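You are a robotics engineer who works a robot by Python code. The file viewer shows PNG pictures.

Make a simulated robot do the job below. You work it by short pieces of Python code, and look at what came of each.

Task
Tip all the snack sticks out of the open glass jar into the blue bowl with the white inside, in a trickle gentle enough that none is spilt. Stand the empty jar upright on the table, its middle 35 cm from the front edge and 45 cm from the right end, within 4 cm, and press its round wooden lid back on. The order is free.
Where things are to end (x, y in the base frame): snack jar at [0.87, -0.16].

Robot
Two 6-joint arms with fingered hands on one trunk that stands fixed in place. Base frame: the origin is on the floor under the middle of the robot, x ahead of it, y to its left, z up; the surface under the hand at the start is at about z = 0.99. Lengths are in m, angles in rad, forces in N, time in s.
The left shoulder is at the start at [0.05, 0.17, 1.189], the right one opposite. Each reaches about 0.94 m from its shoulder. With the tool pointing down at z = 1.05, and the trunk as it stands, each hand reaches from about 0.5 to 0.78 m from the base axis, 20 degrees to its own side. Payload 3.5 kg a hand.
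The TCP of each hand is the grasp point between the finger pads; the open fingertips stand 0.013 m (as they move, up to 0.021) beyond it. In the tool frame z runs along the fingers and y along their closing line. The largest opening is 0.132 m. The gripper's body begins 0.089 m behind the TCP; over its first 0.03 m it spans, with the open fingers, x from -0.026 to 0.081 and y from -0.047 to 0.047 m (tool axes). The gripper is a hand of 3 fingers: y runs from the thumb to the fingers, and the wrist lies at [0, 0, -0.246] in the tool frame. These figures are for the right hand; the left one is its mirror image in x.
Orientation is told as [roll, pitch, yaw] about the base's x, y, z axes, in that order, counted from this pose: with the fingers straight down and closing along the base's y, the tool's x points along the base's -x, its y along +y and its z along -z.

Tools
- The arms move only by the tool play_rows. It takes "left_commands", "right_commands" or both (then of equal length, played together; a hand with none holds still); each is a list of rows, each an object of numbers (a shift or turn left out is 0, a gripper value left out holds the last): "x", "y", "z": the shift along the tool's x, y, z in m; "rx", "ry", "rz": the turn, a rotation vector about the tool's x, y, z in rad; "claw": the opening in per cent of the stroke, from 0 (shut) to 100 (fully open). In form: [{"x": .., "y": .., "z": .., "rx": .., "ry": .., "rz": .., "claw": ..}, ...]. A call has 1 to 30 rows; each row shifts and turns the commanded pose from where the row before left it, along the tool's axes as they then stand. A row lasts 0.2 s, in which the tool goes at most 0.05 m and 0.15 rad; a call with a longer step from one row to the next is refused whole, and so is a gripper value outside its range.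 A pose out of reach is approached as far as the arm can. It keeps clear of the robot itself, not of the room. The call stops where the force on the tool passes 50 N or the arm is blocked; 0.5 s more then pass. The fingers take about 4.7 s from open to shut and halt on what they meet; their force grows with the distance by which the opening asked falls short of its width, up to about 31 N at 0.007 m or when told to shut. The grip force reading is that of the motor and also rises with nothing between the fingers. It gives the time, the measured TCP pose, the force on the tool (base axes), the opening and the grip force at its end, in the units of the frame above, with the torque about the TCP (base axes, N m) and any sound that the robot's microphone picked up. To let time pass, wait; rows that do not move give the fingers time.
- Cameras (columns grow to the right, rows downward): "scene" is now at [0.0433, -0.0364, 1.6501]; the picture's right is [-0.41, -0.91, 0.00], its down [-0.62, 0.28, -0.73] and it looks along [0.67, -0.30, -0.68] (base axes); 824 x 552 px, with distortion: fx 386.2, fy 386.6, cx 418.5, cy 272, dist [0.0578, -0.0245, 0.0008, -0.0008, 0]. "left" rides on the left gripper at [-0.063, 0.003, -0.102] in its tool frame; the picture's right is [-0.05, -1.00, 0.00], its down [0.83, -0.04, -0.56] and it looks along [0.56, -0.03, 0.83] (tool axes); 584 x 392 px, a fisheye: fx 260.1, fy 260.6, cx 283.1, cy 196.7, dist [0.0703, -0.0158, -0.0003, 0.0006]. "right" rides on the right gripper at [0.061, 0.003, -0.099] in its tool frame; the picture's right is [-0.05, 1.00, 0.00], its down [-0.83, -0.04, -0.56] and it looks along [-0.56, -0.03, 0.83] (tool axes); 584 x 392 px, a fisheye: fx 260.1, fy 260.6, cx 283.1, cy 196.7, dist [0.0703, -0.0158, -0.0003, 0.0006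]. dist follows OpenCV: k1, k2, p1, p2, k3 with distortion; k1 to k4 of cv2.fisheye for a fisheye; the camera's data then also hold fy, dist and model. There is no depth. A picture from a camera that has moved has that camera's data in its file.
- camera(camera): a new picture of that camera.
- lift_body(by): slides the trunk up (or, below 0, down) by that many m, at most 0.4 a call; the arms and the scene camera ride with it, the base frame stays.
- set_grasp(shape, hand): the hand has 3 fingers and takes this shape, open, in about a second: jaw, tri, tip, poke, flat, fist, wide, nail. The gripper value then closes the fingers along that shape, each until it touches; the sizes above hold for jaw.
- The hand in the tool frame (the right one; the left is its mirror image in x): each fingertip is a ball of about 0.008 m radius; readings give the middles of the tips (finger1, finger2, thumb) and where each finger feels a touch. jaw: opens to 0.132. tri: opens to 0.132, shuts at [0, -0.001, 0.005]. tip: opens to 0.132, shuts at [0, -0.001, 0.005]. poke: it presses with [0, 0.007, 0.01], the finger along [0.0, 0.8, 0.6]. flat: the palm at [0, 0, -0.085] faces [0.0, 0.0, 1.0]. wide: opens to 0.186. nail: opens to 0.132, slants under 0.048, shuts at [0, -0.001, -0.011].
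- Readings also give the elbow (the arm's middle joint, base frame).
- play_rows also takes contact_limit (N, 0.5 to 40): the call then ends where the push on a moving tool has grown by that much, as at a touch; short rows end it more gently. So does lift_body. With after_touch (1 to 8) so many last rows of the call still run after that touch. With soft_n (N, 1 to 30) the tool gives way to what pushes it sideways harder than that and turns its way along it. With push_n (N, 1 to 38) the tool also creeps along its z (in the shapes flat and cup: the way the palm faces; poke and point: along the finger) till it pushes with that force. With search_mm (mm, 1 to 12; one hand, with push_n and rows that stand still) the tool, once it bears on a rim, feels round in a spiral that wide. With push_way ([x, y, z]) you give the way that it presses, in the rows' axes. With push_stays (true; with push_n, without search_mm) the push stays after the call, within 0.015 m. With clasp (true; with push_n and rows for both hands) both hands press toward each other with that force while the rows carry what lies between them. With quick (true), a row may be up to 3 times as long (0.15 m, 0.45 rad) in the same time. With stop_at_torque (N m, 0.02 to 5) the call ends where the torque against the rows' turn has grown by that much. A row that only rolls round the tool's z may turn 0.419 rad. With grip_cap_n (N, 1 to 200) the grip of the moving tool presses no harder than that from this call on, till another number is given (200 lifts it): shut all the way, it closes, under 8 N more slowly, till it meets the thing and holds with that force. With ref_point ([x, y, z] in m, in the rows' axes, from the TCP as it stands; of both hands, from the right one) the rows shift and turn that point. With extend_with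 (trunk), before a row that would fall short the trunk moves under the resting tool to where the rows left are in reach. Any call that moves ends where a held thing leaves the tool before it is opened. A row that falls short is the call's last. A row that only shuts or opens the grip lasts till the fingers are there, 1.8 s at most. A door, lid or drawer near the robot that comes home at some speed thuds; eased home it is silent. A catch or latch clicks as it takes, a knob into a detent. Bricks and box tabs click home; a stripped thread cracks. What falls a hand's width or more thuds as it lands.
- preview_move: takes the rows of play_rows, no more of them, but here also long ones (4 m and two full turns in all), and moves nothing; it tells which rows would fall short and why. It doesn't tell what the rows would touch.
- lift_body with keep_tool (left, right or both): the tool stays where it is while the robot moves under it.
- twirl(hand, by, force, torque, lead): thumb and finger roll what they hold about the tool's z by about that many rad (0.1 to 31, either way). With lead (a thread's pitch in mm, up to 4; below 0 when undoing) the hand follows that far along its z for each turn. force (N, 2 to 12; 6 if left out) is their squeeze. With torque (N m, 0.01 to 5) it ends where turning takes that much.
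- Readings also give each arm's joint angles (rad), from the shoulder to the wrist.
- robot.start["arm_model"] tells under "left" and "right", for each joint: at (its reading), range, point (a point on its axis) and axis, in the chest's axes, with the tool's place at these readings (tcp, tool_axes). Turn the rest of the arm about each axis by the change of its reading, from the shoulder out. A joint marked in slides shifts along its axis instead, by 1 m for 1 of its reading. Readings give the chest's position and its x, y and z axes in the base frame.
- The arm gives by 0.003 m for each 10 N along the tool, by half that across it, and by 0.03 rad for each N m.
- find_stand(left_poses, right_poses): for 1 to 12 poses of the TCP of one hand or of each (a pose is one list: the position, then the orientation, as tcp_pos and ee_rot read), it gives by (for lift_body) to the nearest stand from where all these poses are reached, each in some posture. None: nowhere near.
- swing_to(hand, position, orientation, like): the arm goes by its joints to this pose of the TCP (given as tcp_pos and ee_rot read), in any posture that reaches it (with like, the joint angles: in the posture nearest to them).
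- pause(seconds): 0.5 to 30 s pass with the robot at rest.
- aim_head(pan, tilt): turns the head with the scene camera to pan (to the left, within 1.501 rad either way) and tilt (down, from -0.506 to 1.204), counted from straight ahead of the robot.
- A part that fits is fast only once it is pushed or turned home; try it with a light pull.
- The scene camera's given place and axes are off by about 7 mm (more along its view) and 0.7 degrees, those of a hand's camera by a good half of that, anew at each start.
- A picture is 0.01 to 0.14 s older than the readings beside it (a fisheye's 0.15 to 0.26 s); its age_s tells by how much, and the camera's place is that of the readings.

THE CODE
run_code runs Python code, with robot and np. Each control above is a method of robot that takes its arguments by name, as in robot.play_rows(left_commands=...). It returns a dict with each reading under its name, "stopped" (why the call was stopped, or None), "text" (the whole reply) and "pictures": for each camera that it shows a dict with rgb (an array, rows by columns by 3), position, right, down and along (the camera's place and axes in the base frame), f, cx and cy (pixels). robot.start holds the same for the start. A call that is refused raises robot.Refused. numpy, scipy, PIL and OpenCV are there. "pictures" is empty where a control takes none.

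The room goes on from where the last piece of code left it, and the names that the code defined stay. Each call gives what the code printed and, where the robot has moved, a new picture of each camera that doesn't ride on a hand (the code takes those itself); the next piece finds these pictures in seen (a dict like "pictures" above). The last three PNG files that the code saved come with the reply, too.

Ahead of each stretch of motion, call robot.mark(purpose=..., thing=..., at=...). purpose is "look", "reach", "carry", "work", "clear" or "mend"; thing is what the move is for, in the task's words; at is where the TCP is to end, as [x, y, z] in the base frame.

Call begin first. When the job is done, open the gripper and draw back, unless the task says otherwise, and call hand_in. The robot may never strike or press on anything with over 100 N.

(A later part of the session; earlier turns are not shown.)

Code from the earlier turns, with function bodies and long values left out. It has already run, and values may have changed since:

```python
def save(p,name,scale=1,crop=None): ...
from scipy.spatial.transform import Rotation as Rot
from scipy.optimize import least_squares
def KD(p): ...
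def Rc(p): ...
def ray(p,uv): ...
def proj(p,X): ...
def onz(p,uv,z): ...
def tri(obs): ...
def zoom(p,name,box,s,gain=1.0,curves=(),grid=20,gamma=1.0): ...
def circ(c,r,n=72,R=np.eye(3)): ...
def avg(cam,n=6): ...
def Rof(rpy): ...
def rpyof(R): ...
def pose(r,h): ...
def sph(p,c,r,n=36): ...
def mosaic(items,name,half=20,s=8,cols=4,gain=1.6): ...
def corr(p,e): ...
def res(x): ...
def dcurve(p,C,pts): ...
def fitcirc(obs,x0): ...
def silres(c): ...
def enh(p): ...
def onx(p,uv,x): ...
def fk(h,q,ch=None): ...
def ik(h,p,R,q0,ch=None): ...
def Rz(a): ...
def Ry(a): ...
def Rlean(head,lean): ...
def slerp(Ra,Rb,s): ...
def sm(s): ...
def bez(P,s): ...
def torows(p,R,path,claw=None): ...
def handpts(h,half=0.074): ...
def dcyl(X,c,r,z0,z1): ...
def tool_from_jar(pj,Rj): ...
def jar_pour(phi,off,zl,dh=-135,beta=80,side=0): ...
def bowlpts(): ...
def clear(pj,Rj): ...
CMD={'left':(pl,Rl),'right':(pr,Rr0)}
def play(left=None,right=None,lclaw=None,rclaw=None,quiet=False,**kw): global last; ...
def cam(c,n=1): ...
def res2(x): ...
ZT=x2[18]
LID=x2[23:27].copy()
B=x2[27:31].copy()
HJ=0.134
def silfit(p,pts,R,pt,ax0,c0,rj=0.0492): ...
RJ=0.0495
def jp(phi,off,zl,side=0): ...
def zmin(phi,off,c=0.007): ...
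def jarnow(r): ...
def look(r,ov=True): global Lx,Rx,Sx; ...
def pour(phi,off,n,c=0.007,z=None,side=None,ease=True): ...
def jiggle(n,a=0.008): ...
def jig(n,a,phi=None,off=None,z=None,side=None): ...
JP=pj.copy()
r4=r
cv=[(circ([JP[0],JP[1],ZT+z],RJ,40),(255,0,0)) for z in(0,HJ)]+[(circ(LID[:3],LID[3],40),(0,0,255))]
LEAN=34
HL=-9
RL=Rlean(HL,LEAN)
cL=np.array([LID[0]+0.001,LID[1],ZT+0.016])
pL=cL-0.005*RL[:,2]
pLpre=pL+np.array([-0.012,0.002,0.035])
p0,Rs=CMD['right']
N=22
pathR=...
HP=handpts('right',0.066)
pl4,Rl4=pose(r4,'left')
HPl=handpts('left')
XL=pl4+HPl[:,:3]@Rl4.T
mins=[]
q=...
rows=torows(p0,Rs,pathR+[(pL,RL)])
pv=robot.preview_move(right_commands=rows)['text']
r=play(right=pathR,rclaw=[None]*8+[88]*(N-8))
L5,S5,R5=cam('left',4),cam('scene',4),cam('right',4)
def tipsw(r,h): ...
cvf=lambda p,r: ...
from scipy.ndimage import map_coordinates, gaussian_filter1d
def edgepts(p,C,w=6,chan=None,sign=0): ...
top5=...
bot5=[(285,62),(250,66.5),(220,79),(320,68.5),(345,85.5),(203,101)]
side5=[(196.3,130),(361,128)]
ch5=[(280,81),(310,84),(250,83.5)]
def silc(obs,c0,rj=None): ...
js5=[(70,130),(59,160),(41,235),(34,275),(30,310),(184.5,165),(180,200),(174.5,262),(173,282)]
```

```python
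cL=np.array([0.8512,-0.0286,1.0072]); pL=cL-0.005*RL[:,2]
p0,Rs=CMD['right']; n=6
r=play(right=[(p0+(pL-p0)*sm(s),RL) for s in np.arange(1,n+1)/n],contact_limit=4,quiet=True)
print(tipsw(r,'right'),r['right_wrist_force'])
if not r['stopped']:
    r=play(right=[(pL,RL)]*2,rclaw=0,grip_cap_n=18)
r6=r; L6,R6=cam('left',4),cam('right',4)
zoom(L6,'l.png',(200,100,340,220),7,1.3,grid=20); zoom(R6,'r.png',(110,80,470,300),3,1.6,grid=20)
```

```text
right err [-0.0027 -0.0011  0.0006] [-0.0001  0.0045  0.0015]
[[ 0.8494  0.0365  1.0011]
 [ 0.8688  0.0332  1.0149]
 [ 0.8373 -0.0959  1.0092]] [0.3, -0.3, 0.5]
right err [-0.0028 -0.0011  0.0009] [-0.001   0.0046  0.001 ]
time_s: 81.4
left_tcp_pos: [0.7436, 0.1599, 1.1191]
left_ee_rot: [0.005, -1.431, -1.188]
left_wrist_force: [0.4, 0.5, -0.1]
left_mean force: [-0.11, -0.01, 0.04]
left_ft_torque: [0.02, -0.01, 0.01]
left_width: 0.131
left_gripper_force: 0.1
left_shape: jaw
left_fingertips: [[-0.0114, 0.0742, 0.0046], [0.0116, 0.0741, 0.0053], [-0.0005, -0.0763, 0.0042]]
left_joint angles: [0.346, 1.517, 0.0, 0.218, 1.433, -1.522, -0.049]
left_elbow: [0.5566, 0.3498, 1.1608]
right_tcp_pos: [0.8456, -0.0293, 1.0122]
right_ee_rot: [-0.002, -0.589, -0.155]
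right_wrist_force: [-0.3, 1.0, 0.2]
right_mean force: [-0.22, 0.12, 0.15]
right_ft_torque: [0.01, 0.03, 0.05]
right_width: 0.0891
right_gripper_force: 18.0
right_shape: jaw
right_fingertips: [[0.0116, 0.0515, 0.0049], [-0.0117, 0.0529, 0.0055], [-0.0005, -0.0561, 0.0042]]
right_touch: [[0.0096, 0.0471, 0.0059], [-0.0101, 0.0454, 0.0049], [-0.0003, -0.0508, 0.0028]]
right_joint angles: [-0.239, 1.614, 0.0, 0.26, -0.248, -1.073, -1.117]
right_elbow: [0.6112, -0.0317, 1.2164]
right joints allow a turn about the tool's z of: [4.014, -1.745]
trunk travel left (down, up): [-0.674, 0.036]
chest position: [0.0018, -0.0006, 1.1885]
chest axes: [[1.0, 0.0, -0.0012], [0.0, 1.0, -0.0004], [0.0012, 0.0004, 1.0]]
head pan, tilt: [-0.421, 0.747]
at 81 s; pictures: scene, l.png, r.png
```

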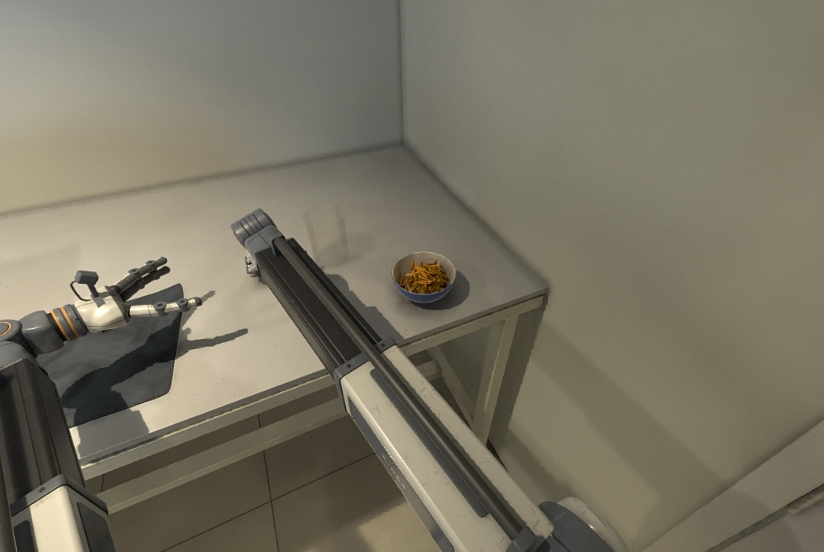

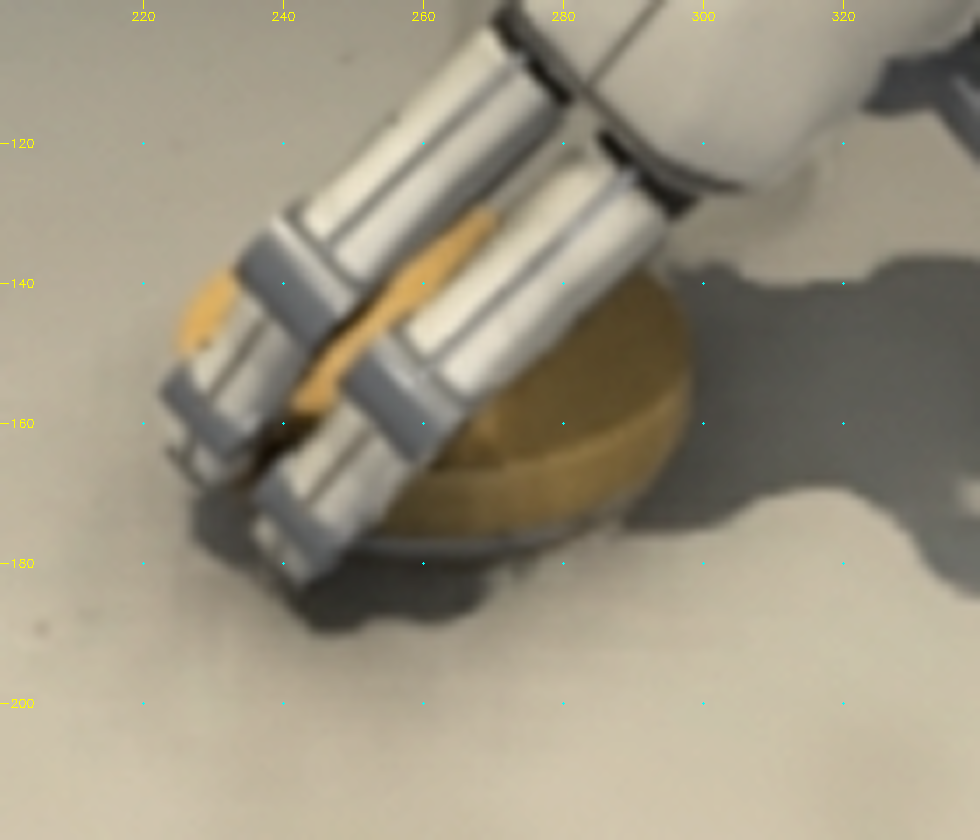

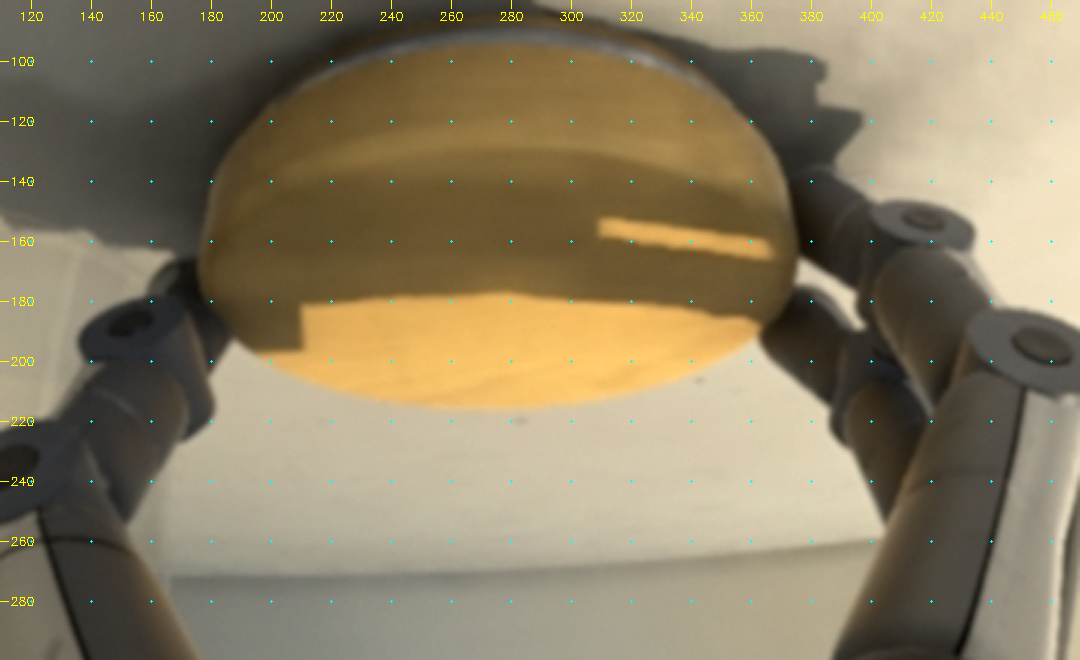

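```python
RLID=0.0498
def lidfit(p,top,bot,side,x0,free_tilt=True):
    def f(x):
        Rl_=Rot.from_rotvec([x[3],x[4],0]).as_matrix(); n=Rl_[:,2]
        return np.r_[dcurve(p,circ(x[:3],RLID-0.002,180,Rl_),top),dcurve(p,circ(x[:3]-0.0157*n,RLID,180,Rl_),bot),dcurve(p,circ(x[:3]-0.002*n,RLID,180,Rl_),side),[] if free_tilt else x[3:5]*1e4]
    s=least_squares(f,np.r_[x0,0,0],x_scale=0.01); return s.x,np.round(s.fun,1)
top6=[(280,129),(310,131),(340,139.5),(240,132),(275,216),(240,213.5),(310,213),(210,205),(345,202)]
bot6=[(280,93),(240,98),(320,99.5),(205,113),(352,116)]; side6=[(175.5,168),(376,163)]
xl,e=lidfit(R6,top6,bot6,side6,[0.849,-0.029,1.015]); print(xl,e); print(lidfit(R6,top6,bot6,side6,[0.849,-0.029,1.015],False))
p6,Rm6=pose(r6,'right'); ptl=Rm6.T@(xl[:3]-p6); print('lid top in tool',ptl)
JC=np.array([0.8565,-0.1585]); ZR=1.125
RH=Rlean(-2,LEAN); ctop=np.array([JC[0]+0.002,JC[1]+0.0005,ZR+0.0237+0.011]); pHv=ctop-RH@ptl
p0,Rs=CMD['right']; N=20
path=[(bez([p0,p0+[-0.01,0.005,0.10],p0+[-0.035,0.02,0.19],pHv+[-0.02,0.07,0.025],pHv+[-0.003,0,0.018],pHv],sm(s)),slerp(Rs,RH,sm((s-0.25)/0.5))) for s in np.arange(1,N+1)/N]
q=r6['right_joint angles']; HP=handpts('right',0.055); mins=[]
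for p,R in path:
    q=ik('right',p,R,q); X=p+HP[:,:3]@R.T; c=p+R@ptl
    m=((dcyl(X,JC,0.05,ZT,ZR)-HP[:,3]).min(),dcyl(circ(c-[0,0,0.0237],0.05),JC,0.05,ZT,ZR).min()); mins.append(m)
    print(p,np.round(q,3),'hand %.3f lid %.3f'%m)
pv=robot.preview_move(right_commands=torows(p0,Rs,path))['text']; print(pv)
assert pv.startswith('every row') and np.min(mins)>0.009
robot.mark(purpose='carry',thing='wooden lid',at=[float(v) for v in pHv-[0,0,0.015]])
r=play(right=path); r7=r
L7,R7=cam('left',6),cam('right',6)
zoom(L7,'l.png',(240,5,360,95),9,1.4,grid=10); zoom(R7,'r.png',(120,0,440,260),4,1.5,grid=20); zoom(enh(R7),'r2.png',(150,0,410,230),4,1,grid=20)
```

```text
[ 0.8515 -0.0331  1.0147  0.0048 -0.0018] [ 0.2  0.7  0.4  0.9 -0.3 -0.2 -0.  -0.4 -0.2 -0.1 -0.8 -0.7 -1.1 -1.3  1.6  1.6]
(array([ 0.8514, -0.0331,  1.0147,  0.    , -0.    ]), array([ 0.2,  0.6,  0.2,  1.1, -0.3, -0.3,  0.2, -0.7,  0.1, -0.1, -0.7, -0.8, -1. , -1.4,  1.5,  1.6,  0. , -0. ]))
lid top in tool [-0.0067 -0.0028  0.0015]
[ 0.8481 -0.028   1.015 ] [-0.242  1.614  0.     0.262 -0.249 -1.072 -1.114] hand 0.019 lid 0.027
[ 0.8469 -0.0274  1.0252] [-0.243  1.629  0.     0.262 -0.248 -1.087 -1.116] hand 0.020 lid 0.027
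[ 0.845  -0.0265  1.0411] [-0.245  1.653  0.     0.261 -0.246 -1.111 -1.121] hand 0.021 lid 0.028
[ 0.8422 -0.0255  1.0613] [-0.247  1.682  0.     0.261 -0.244 -1.14  -1.126] hand 0.023 lid 0.030
[ 0.8389 -0.0251  1.0839] [-0.249  1.716  0.     0.26  -0.242 -1.173 -1.133] hand 0.024 lid 0.030
[ 0.8355 -0.0263  1.1069] [-0.248  1.75   0.     0.26  -0.236 -1.205 -1.147] hand 0.024 lid 0.029
[ 0.8325 -0.0301  1.1284] [-0.242  1.782  0.     0.26  -0.225 -1.233 -1.17 ] hand 0.021 lid 0.026
[ 0.8306 -0.0373  1.1467] [-0.229  1.81   0.     0.26  -0.208 -1.255 -1.203] hand 0.021 lid 0.019
[ 0.8301 -0.0482  1.1606] [-0.21   1.831  0.     0.26  -0.187 -1.268 -1.243] hand 0.026 lid 0.017
[ 0.8311 -0.0627  1.1699] [-0.184  1.845  0.     0.26  -0.162 -1.275 -1.289] hand 0.033 lid 0.024
[ 0.8335 -0.0795  1.1748] [-0.155  1.853  0.     0.261 -0.135 -1.276 -1.337] hand 0.038 lid 0.029
[ 0.8367 -0.0972  1.1762] [-0.124  1.855  0.     0.261 -0.108 -1.272 -1.385] hand 0.039 lid 0.030
[ 0.8404 -0.1142  1.1751] [-0.094  1.852  0.     0.262 -0.083 -1.266 -1.428] hand 0.038 lid 0.029
[ 0.844  -0.129   1.1724] [-0.07   1.848  0.     0.264 -0.063 -1.259 -1.462] hand 0.035 lid 0.026
[ 0.847  -0.1404  1.169 ] [-0.051  1.842  0.     0.265 -0.051 -1.252 -1.483] hand 0.032 lid 0.023
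[ 0.8493 -0.1481  1.1655] [-0.039  1.836  0.     0.266 -0.044 -1.246 -1.495] hand 0.026 lid 0.019
[ 0.8508 -0.1525  1.1623] [-0.033  1.831  0.     0.266 -0.04  -1.24  -1.502] hand 0.021 lid 0.016
[ 0.8517 -0.1544  1.1596] [-0.03   1.827  0.     0.266 -0.038 -1.236 -1.505] hand 0.018 lid 0.013
[ 0.8521 -0.1549  1.1578] [-0.029  1.825  0.     0.266 -0.038 -1.234 -1.505] hand 0.016 lid 0.012
[ 0.8522 -0.155   1.1572] [-0.029  1.824  0.     0.266 -0.038 -1.233 -1.505] hand 0.015 lid 0.011
every row is in reach
right fingertips at the last pose, as now bent (base frame): [[0.845, -0.104, 1.148], [0.865, -0.105, 1.161], [0.851, -0.213, 1.155]]
right err [-0.0016 -0.0014  0.0019] [-0.0032  0.0025 -0.0073]
time_s: 85.6
left_tcp_pos: [0.7436, 0.1597, 1.1191]
left_ee_rot: [0.005, -1.431, -1.188]
left_wrist_force: [0.6, -0.5, 0.2]
left_ft_torque: [-0.02, 0.04, 0.01]
left_width: 0.131
left_gripper_force: 0.1
left_shape: jaw
left_fingertips: [[-0.0114, 0.0742, 0.0046], [0.0116, 0.0741, 0.0053], [-0.0005, -0.0763, 0.0042]]
left_joint angles: [0.346, 1.518, 0.0, 0.218, 1.433, -1.522, -0.049]
left_elbow: [0.5566, 0.3498, 1.1608]
right_tcp_pos: [0.8506, -0.1564, 1.1591]
right_ee_rot: [-0.004, -0.591, -0.04]
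right_wrist_force: [0.0, -0.1, -0.5]
right_ft_torque: [0.0, 0.0, 0.03]
right_width: 0.0888
right_gripper_force: 17.8
right_shape: jaw
right_fingertips: [[0.0116, 0.0515, 0.0049], [-0.0115, 0.0511, 0.0047], [0.0003, -0.0573, 0.0033]]
right_touch: [[0.0102, 0.0473, 0.0057], [-0.0106, 0.0454, 0.0053], [-0.0005, -0.0525, 0.0018]]
right_joint angles: [-0.03, 1.831, 0.0, 0.265, -0.044, -1.239, -1.497]
right_elbow: [0.616, -0.1538, 1.3384]
right joints allow a turn about the tool's z of: [4.363, -1.396]
trunk travel left (down, up): [-0.674, 0.036]
chest position: [0.0018, -0.0008, 1.1885]
chest axes: [[1.0, 0.0, -0.0013], [0.0, 1.0, -0.0002], [0.0013, 0.0002, 1.0]]
head pan, tilt: [-0.421, 0.747]
at 86 s; pictures: scene, l.png, r.png, r2.png
```

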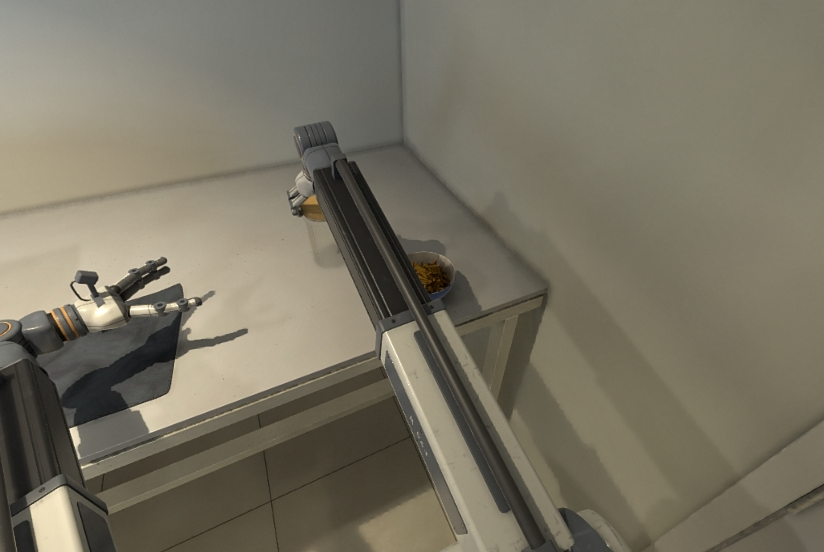

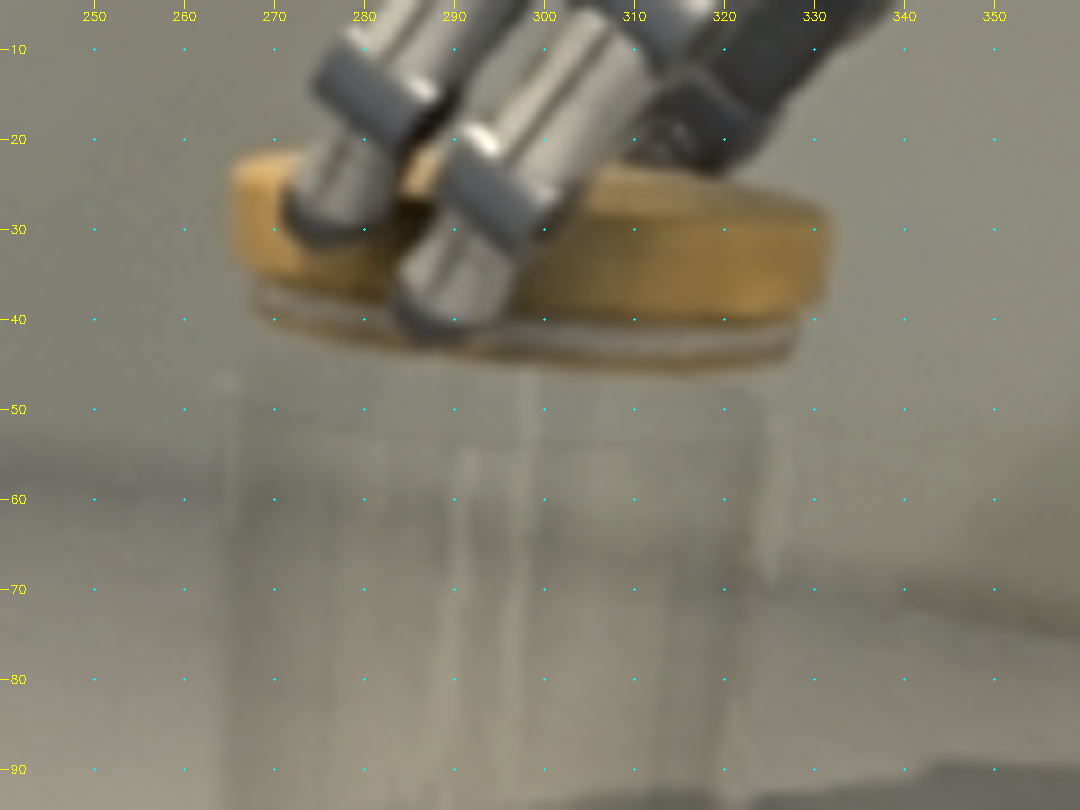

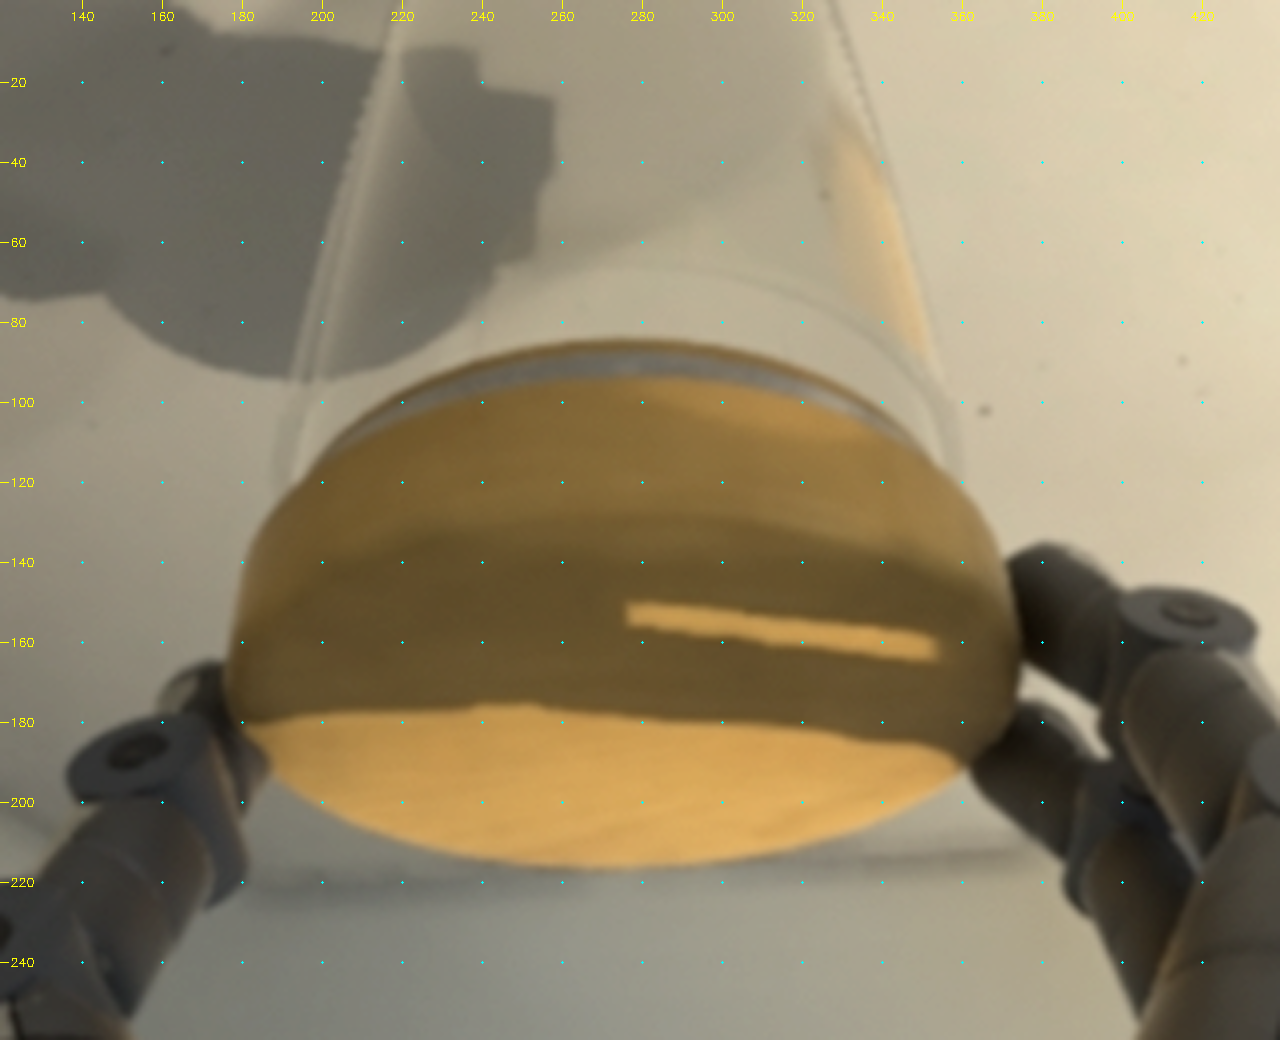

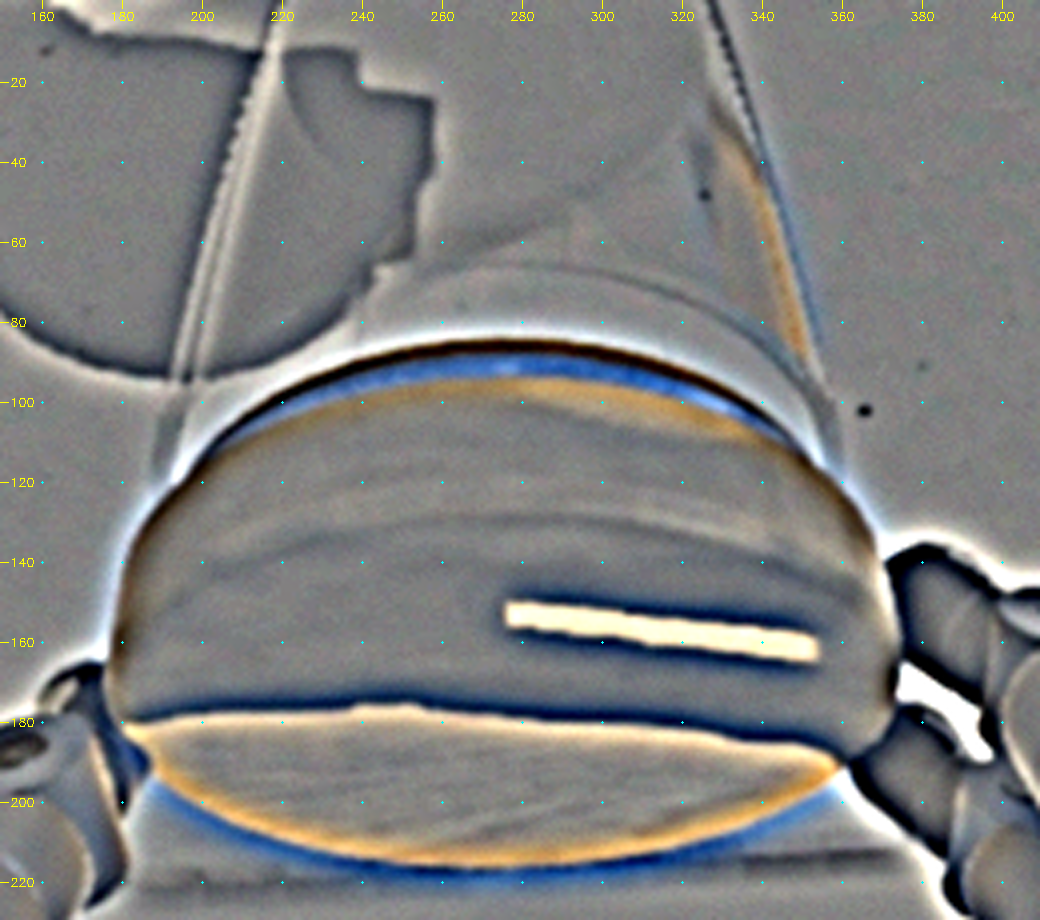

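```python
def az(p,pts):
    d=ray(p,pts); return np.arctan2(d[:,1],d[:,0])
obs={'R jar':(R7,[(191.3,90),(198.5,60),(205,40),(212,18)],[(358.5,103),(353,77),(345,50),(335,20)]),
'R lid':(R7,[(176,168),(178.3,152),(180.5,141)],[(375,160),(373,149)]),
'L jar':(L7,[(263.3,48),(263.7,60),(264,75),(264,90)],[(327.5,53),(326,67),(323,85)]),
'L lid':(L7,[(265,25),(265.3,32)],[(332.3,30),(331.3,37)])}
res_={}
for k,(p,a,b) in obs.items():
    A,Bq=az(p,a),az(p,b); m=(A.mean()+Bq.mean())/2; h=abs(A.mean()-Bq.mean())/2; res_[k]=(p['position'][:2],m,h)
    print(k,np.degrees(A),np.degrees(Bq),'mid',np.degrees(m),'dist',RLID/np.sin(h))
for o in('jar','lid'):
    (a,m1,h1),(b,m2,h2)=res_['R '+o],res_['L '+o]; t=np.linalg.solve(np.array([[np.cos(m1),-np.cos(m2)],[np.sin(m1),-np.sin(m2)]]),b-a)
    print(o,a+t[0]*np.array([np.cos(m1),np.sin(m1)]),'radius',t[0]*np.sin(h1),t[1]*np.sin(h2))
top7=[(280,128),(310,130),(340,137.5),(240,130.5),(275,217),(240,214.5),(310,214),(210,206.3),(345,201.5)]
bot7=[(280,93.7),(240,97.7),(320,100.5),(205,112),(355,118)]; side7=[(176,168),(375,162)]
xl7,e=lidfit(R7,top7,bot7,side7,[0.857,-0.159,1.16]); print(xl7,e)
c,e=silc([(R7,obs['R jar'][1]+obs['R jar'][2])],JC,0.0498); print(c,e)
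for rj in(0.0465,0.048,0.0498): print(rj,least_squares(lambda z:dcurve(R7,circ([c[0],c[1],z[0]],rj,180),[(275,66),(300,68),(320,73.5),(340,85)]),[1.123]).x)
zoom(enh(L7),'l.png',(240,5,360,145),7,1,[(circ([c[0],c[1],1.125],0.0498,60),(255,0,0)),(circ(xl7[:3]-[0,0,0.0157],0.0498,60),(0,255,0)),(circ([c[0],c[1],0.992],0.0498,60),(255,0,0))],grid=10)
```

```text
R jar [-30.7496 -30.8967 -30.6192 -30.4931] [17.6526 17.9696 17.826  17.5071] mid -6.4754056076028705 dist 0.12141904468322902
R lid [-30.5923 -30.715  -30.6831] [18.5943 18.6684] mid -6.016059875973564 dist 0.11941503678006861
L jar [-63.9971 -64.1509 -64.3003 -64.3818] [-77.3804 -77.4461 -77.3162] mid -70.79420683297431 dist 0.4341516496107602
L lid [-64.1958 -64.3046] [-77.7621 -77.7385] mid -71.00024810732144 dist 0.4236938360730497
jar [ 0.8562 -0.1594] radius 0.050072166509770824 0.04883426511020672
lid [ 0.8542 -0.1582] radius 0.050015807134816154 0.04982837371776084
[ 0.8556 -0.1585  1.1613 -0.0092 -0.0173] [-0.1  0.4  1.3  1.4 -0.3 -0.3  0.3 -0.2 -0.5 -1.2 -0.7 -1.9 -0.2 -0.5  1.3  1.6]
[ 0.8555 -0.1593] [ 0.1  0.4 -0.1 -0.4 -0.2  0.4  0.2 -0.4]
0.0465 [1.1245]
0.048 [1.1267]
0.0498 [1.1292]
at 86 s; pictures: l.png
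```

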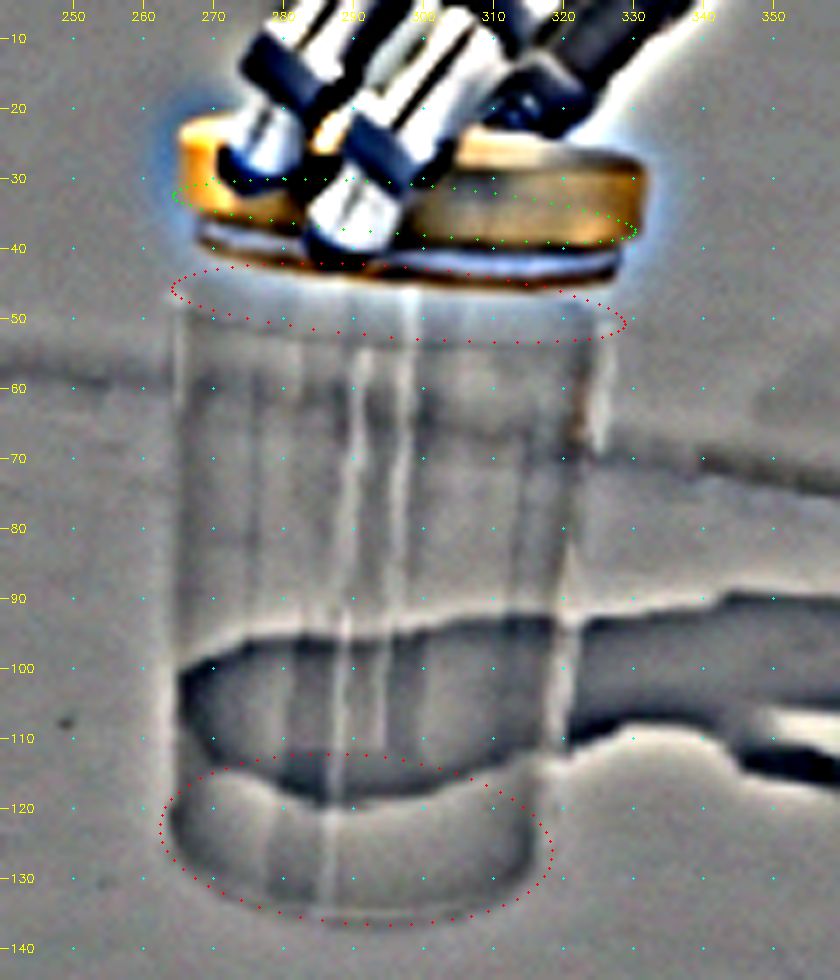

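```python
p0,Rs=CMD['right']; dxy=np.array([0.0021,-0.0011,0])
path=[(p0+dxy*0.6-[0,0,0.003],Rs),(p0+dxy-[0,0,0.007],Rs)]+[(p0+dxy-[0,0,d],Rs) for d in np.arange(0.010,0.0235,0.0015)]
r=play(right=path,contact_limit=3.5); r8=r
print('down by',pose(r7,'right')[0]-pose(r,'right')[0])
def look2():
    global Lx,Rx
    Lx,Rx=cam('left',6),cam('right',6)
    zoom(Lx,'l.png',(240,10,360,100),9,1.4,grid=10); zoom(Rx,'r.png',(120,0,440,260),4,1.5,grid=20); zoom(enh(Rx),'r2.png',(150,0,410,230),4,1,grid=20)
look2()
```

```text
right err [-0.0017 -0.0017  0.0031] [-0.0016  0.0005 -0.0052]
time_s: 88.0
left_tcp_pos: [0.7436, 0.1597, 1.1191]
left_ee_rot: [0.007, -1.432, -1.191]
left_wrist_force: [-0.4, 0.0, -0.2]
left_ft_torque: [0.0, -0.02, 0.0]
left_width: 0.131
left_gripper_force: 0.1
left_shape: jaw
left_fingertips: [[-0.0114, 0.0742, 0.0046], [0.0116, 0.0741, 0.0053], [-0.0005, -0.0763, 0.0042]]
left_joint angles: [0.346, 1.518, 0.0, 0.218, 1.433, -1.522, -0.049]
left_elbow: [0.5566, 0.3498, 1.1608]
right_tcp_pos: [0.8526, -0.1578, 1.1383]
right_ee_rot: [-0.002, -0.593, -0.039]
right_wrist_force: [1.6, -1.8, 2.0]
right_ft_torque: [-0.01, -0.02, -0.03]
right_width: 0.0888
right_gripper_force: 18.0
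right_shape: jaw
right_fingertips: [[0.0116, 0.0515, 0.0049], [-0.0115, 0.0511, 0.0047], [0.0003, -0.0573, 0.0033]]
right_touch: [[0.0099, 0.0478, 0.0059], [-0.0113, 0.0461, 0.0054], [0.0003, -0.0523, 0.0025]]
right_joint angles: [-0.028, 1.799, 0.0, 0.262, -0.044, -1.208, -1.497]
right_elbow: [0.6152, -0.1525, 1.3238]
right joints allow a turn about the tool's z of: [4.363, -1.396]
trunk travel left (down, up): [-0.674, 0.036]
chest position: [0.0018, -0.0008, 1.1885]
chest axes: [[1.0, 0.0, -0.0013], [0.0, 1.0, -0.0003], [0.0013, 0.0003, 1.0]]
head pan, tilt: [-0.421, 0.747]
down by [-0.002   0.0014  0.0208]
at 88 s; pictures: scene, l.png, r.png, r2.png
```

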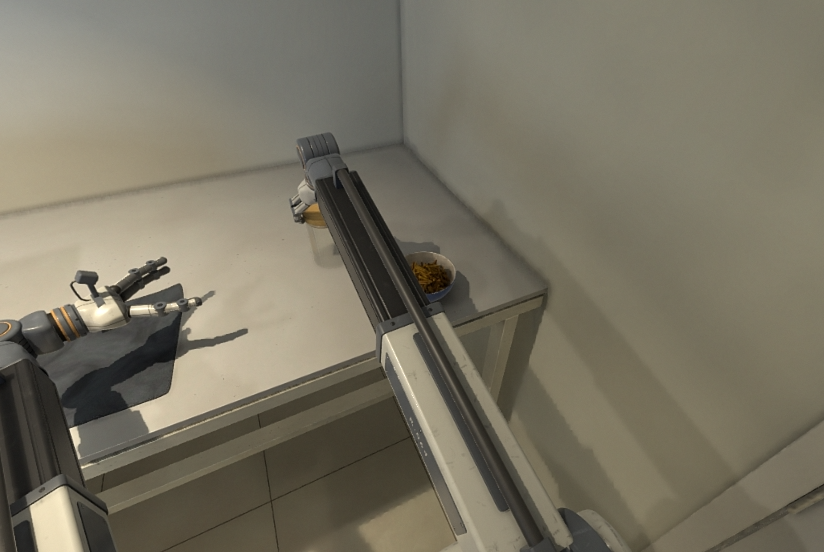

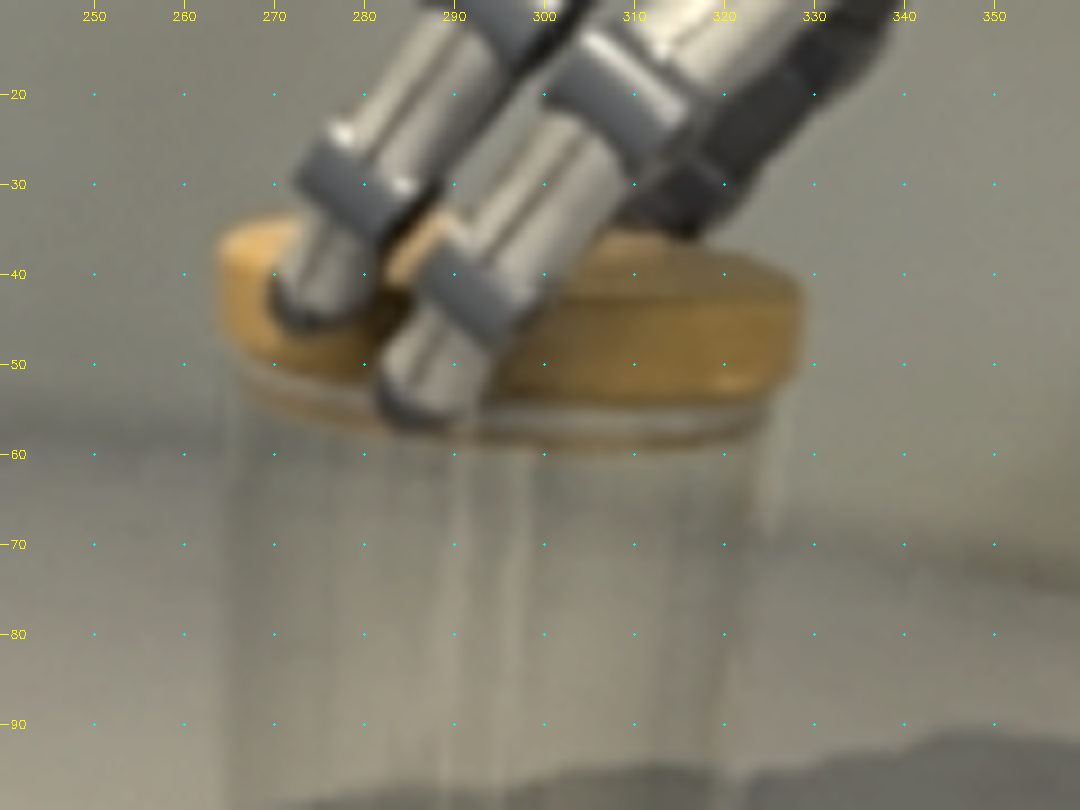

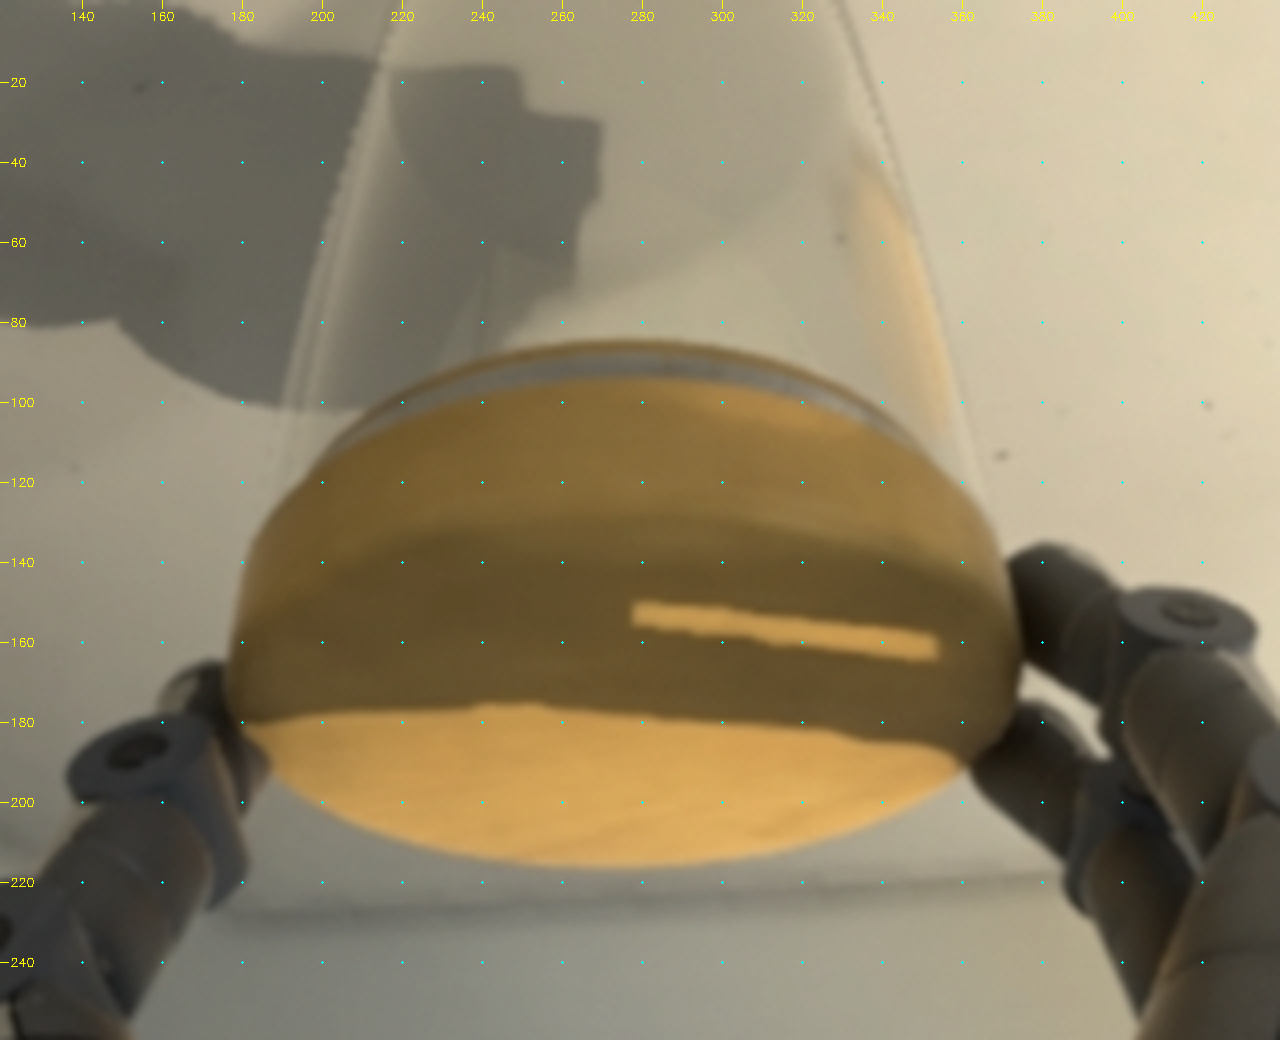

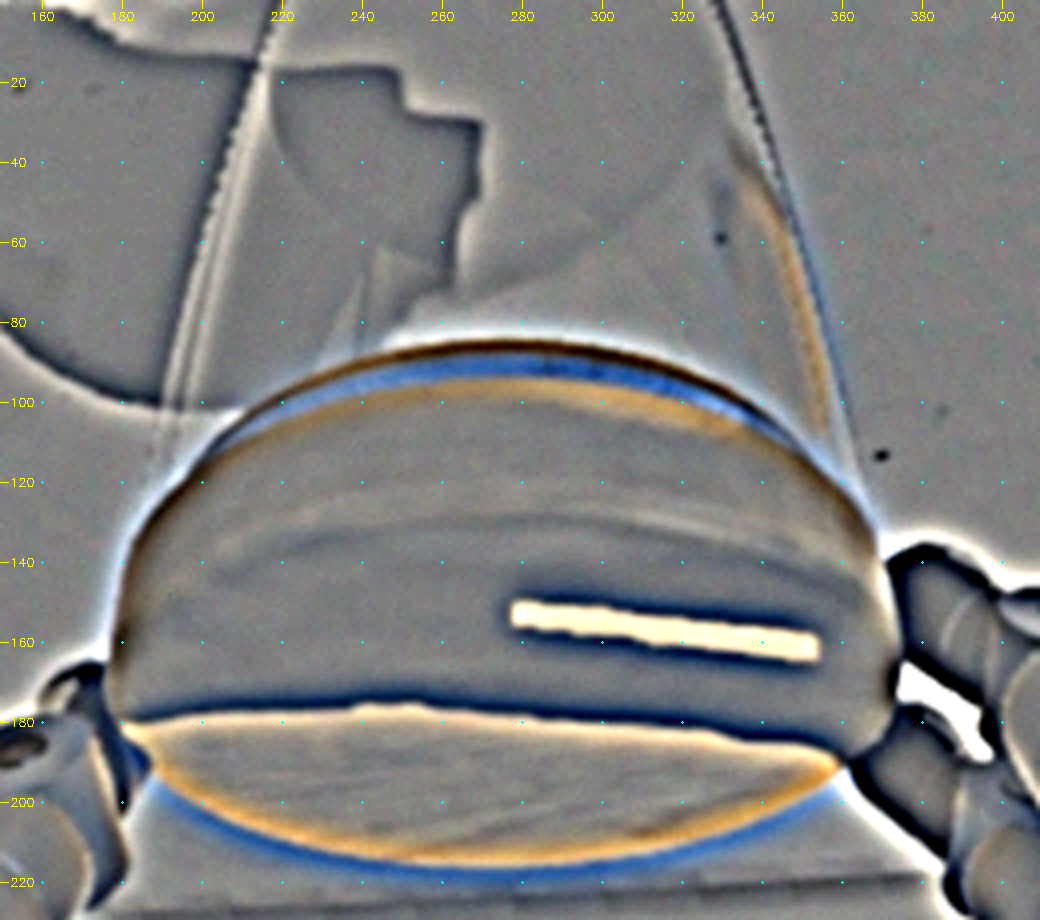

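```python
p0,Rs=CMD['right']; pm,Rm=pose(r,'right'); way=[float(v) for v in Rm.T@[0,0,-1.]]
robot.mark(purpose='work',thing='wooden lid',at=[float(v) for v in pm-[0,0,0.002]])
r=robot.play_rows(right_commands=[{'x':0.0}]*8,push_n=20,push_way=way,grip_cap_n=28); r9=r
print(r['text']); print('down by',pose(r7,'right')[0]-pose(r,'right')[0]); look2()
```

```text
time_s: 89.8
left_tcp_pos: [0.7439, 0.1608, 1.1183]
left_ee_rot: [0.014, -1.432, -1.196]
left_wrist_force: [-0.1, -0.4, 0.0]
left_mean force: [-0.08, 0.04, 0.23]
left_ft_torque: [0.02, 0.01, -0.04]
left_width: 0.131
left_gripper_force: 0.0
left_shape: jaw
left_fingertips: [[-0.0114, 0.0742, 0.0046], [0.0116, 0.0741, 0.0053], [-0.0005, -0.0763, 0.0042]]
left_joint angles: [0.346, 1.517, 0.0, 0.218, 1.433, -1.52, -0.049]
left_elbow: [0.5562, 0.3515, 1.1605]
right_tcp_pos: [0.8527, -0.1575, 1.1358]
right_ee_rot: [-0.002, -0.605, -0.036]
right_wrist_force: [3.3, -1.4, 20.1]
right_mean force: [2.96, -0.79, 15.68]
right_ft_torque: [-0.1, 0.0, 0.02]
right_width: 0.0869
right_gripper_force: 27.8
right_shape: jaw
right_fingertips: [[0.0116, 0.0515, 0.0049], [-0.0115, 0.0511, 0.0047], [-0.0005, -0.0568, 0.0044]]
right_touch: [[0.0096, 0.0473, 0.0059], [-0.0114, 0.0465, 0.0049], [-0.0005, -0.0517, 0.0015]]
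right_joint angles: [-0.026, 1.792, 0.0, 0.26, -0.038, -1.189, -1.504]
right_elbow: [0.6161, -0.1553, 1.314]
right joints allow a turn about the tool's z of: [4.363, -1.396]
trunk travel left (down, up): [-0.674, 0.036]
chest position: [0.0004, 0.0004, 1.1889]
chest axes: [[1.0, 0.0, 0.0001], [0.0, 1.0, -0.0004], [-0.0001, 0.0004, 1.0]]
head pan, tilt: [-0.421, 0.747]
heard: snap
down by [-0.0021  0.0011  0.0233]
at 90 s; pictures: scene, l.png, r.png, r2.png
```

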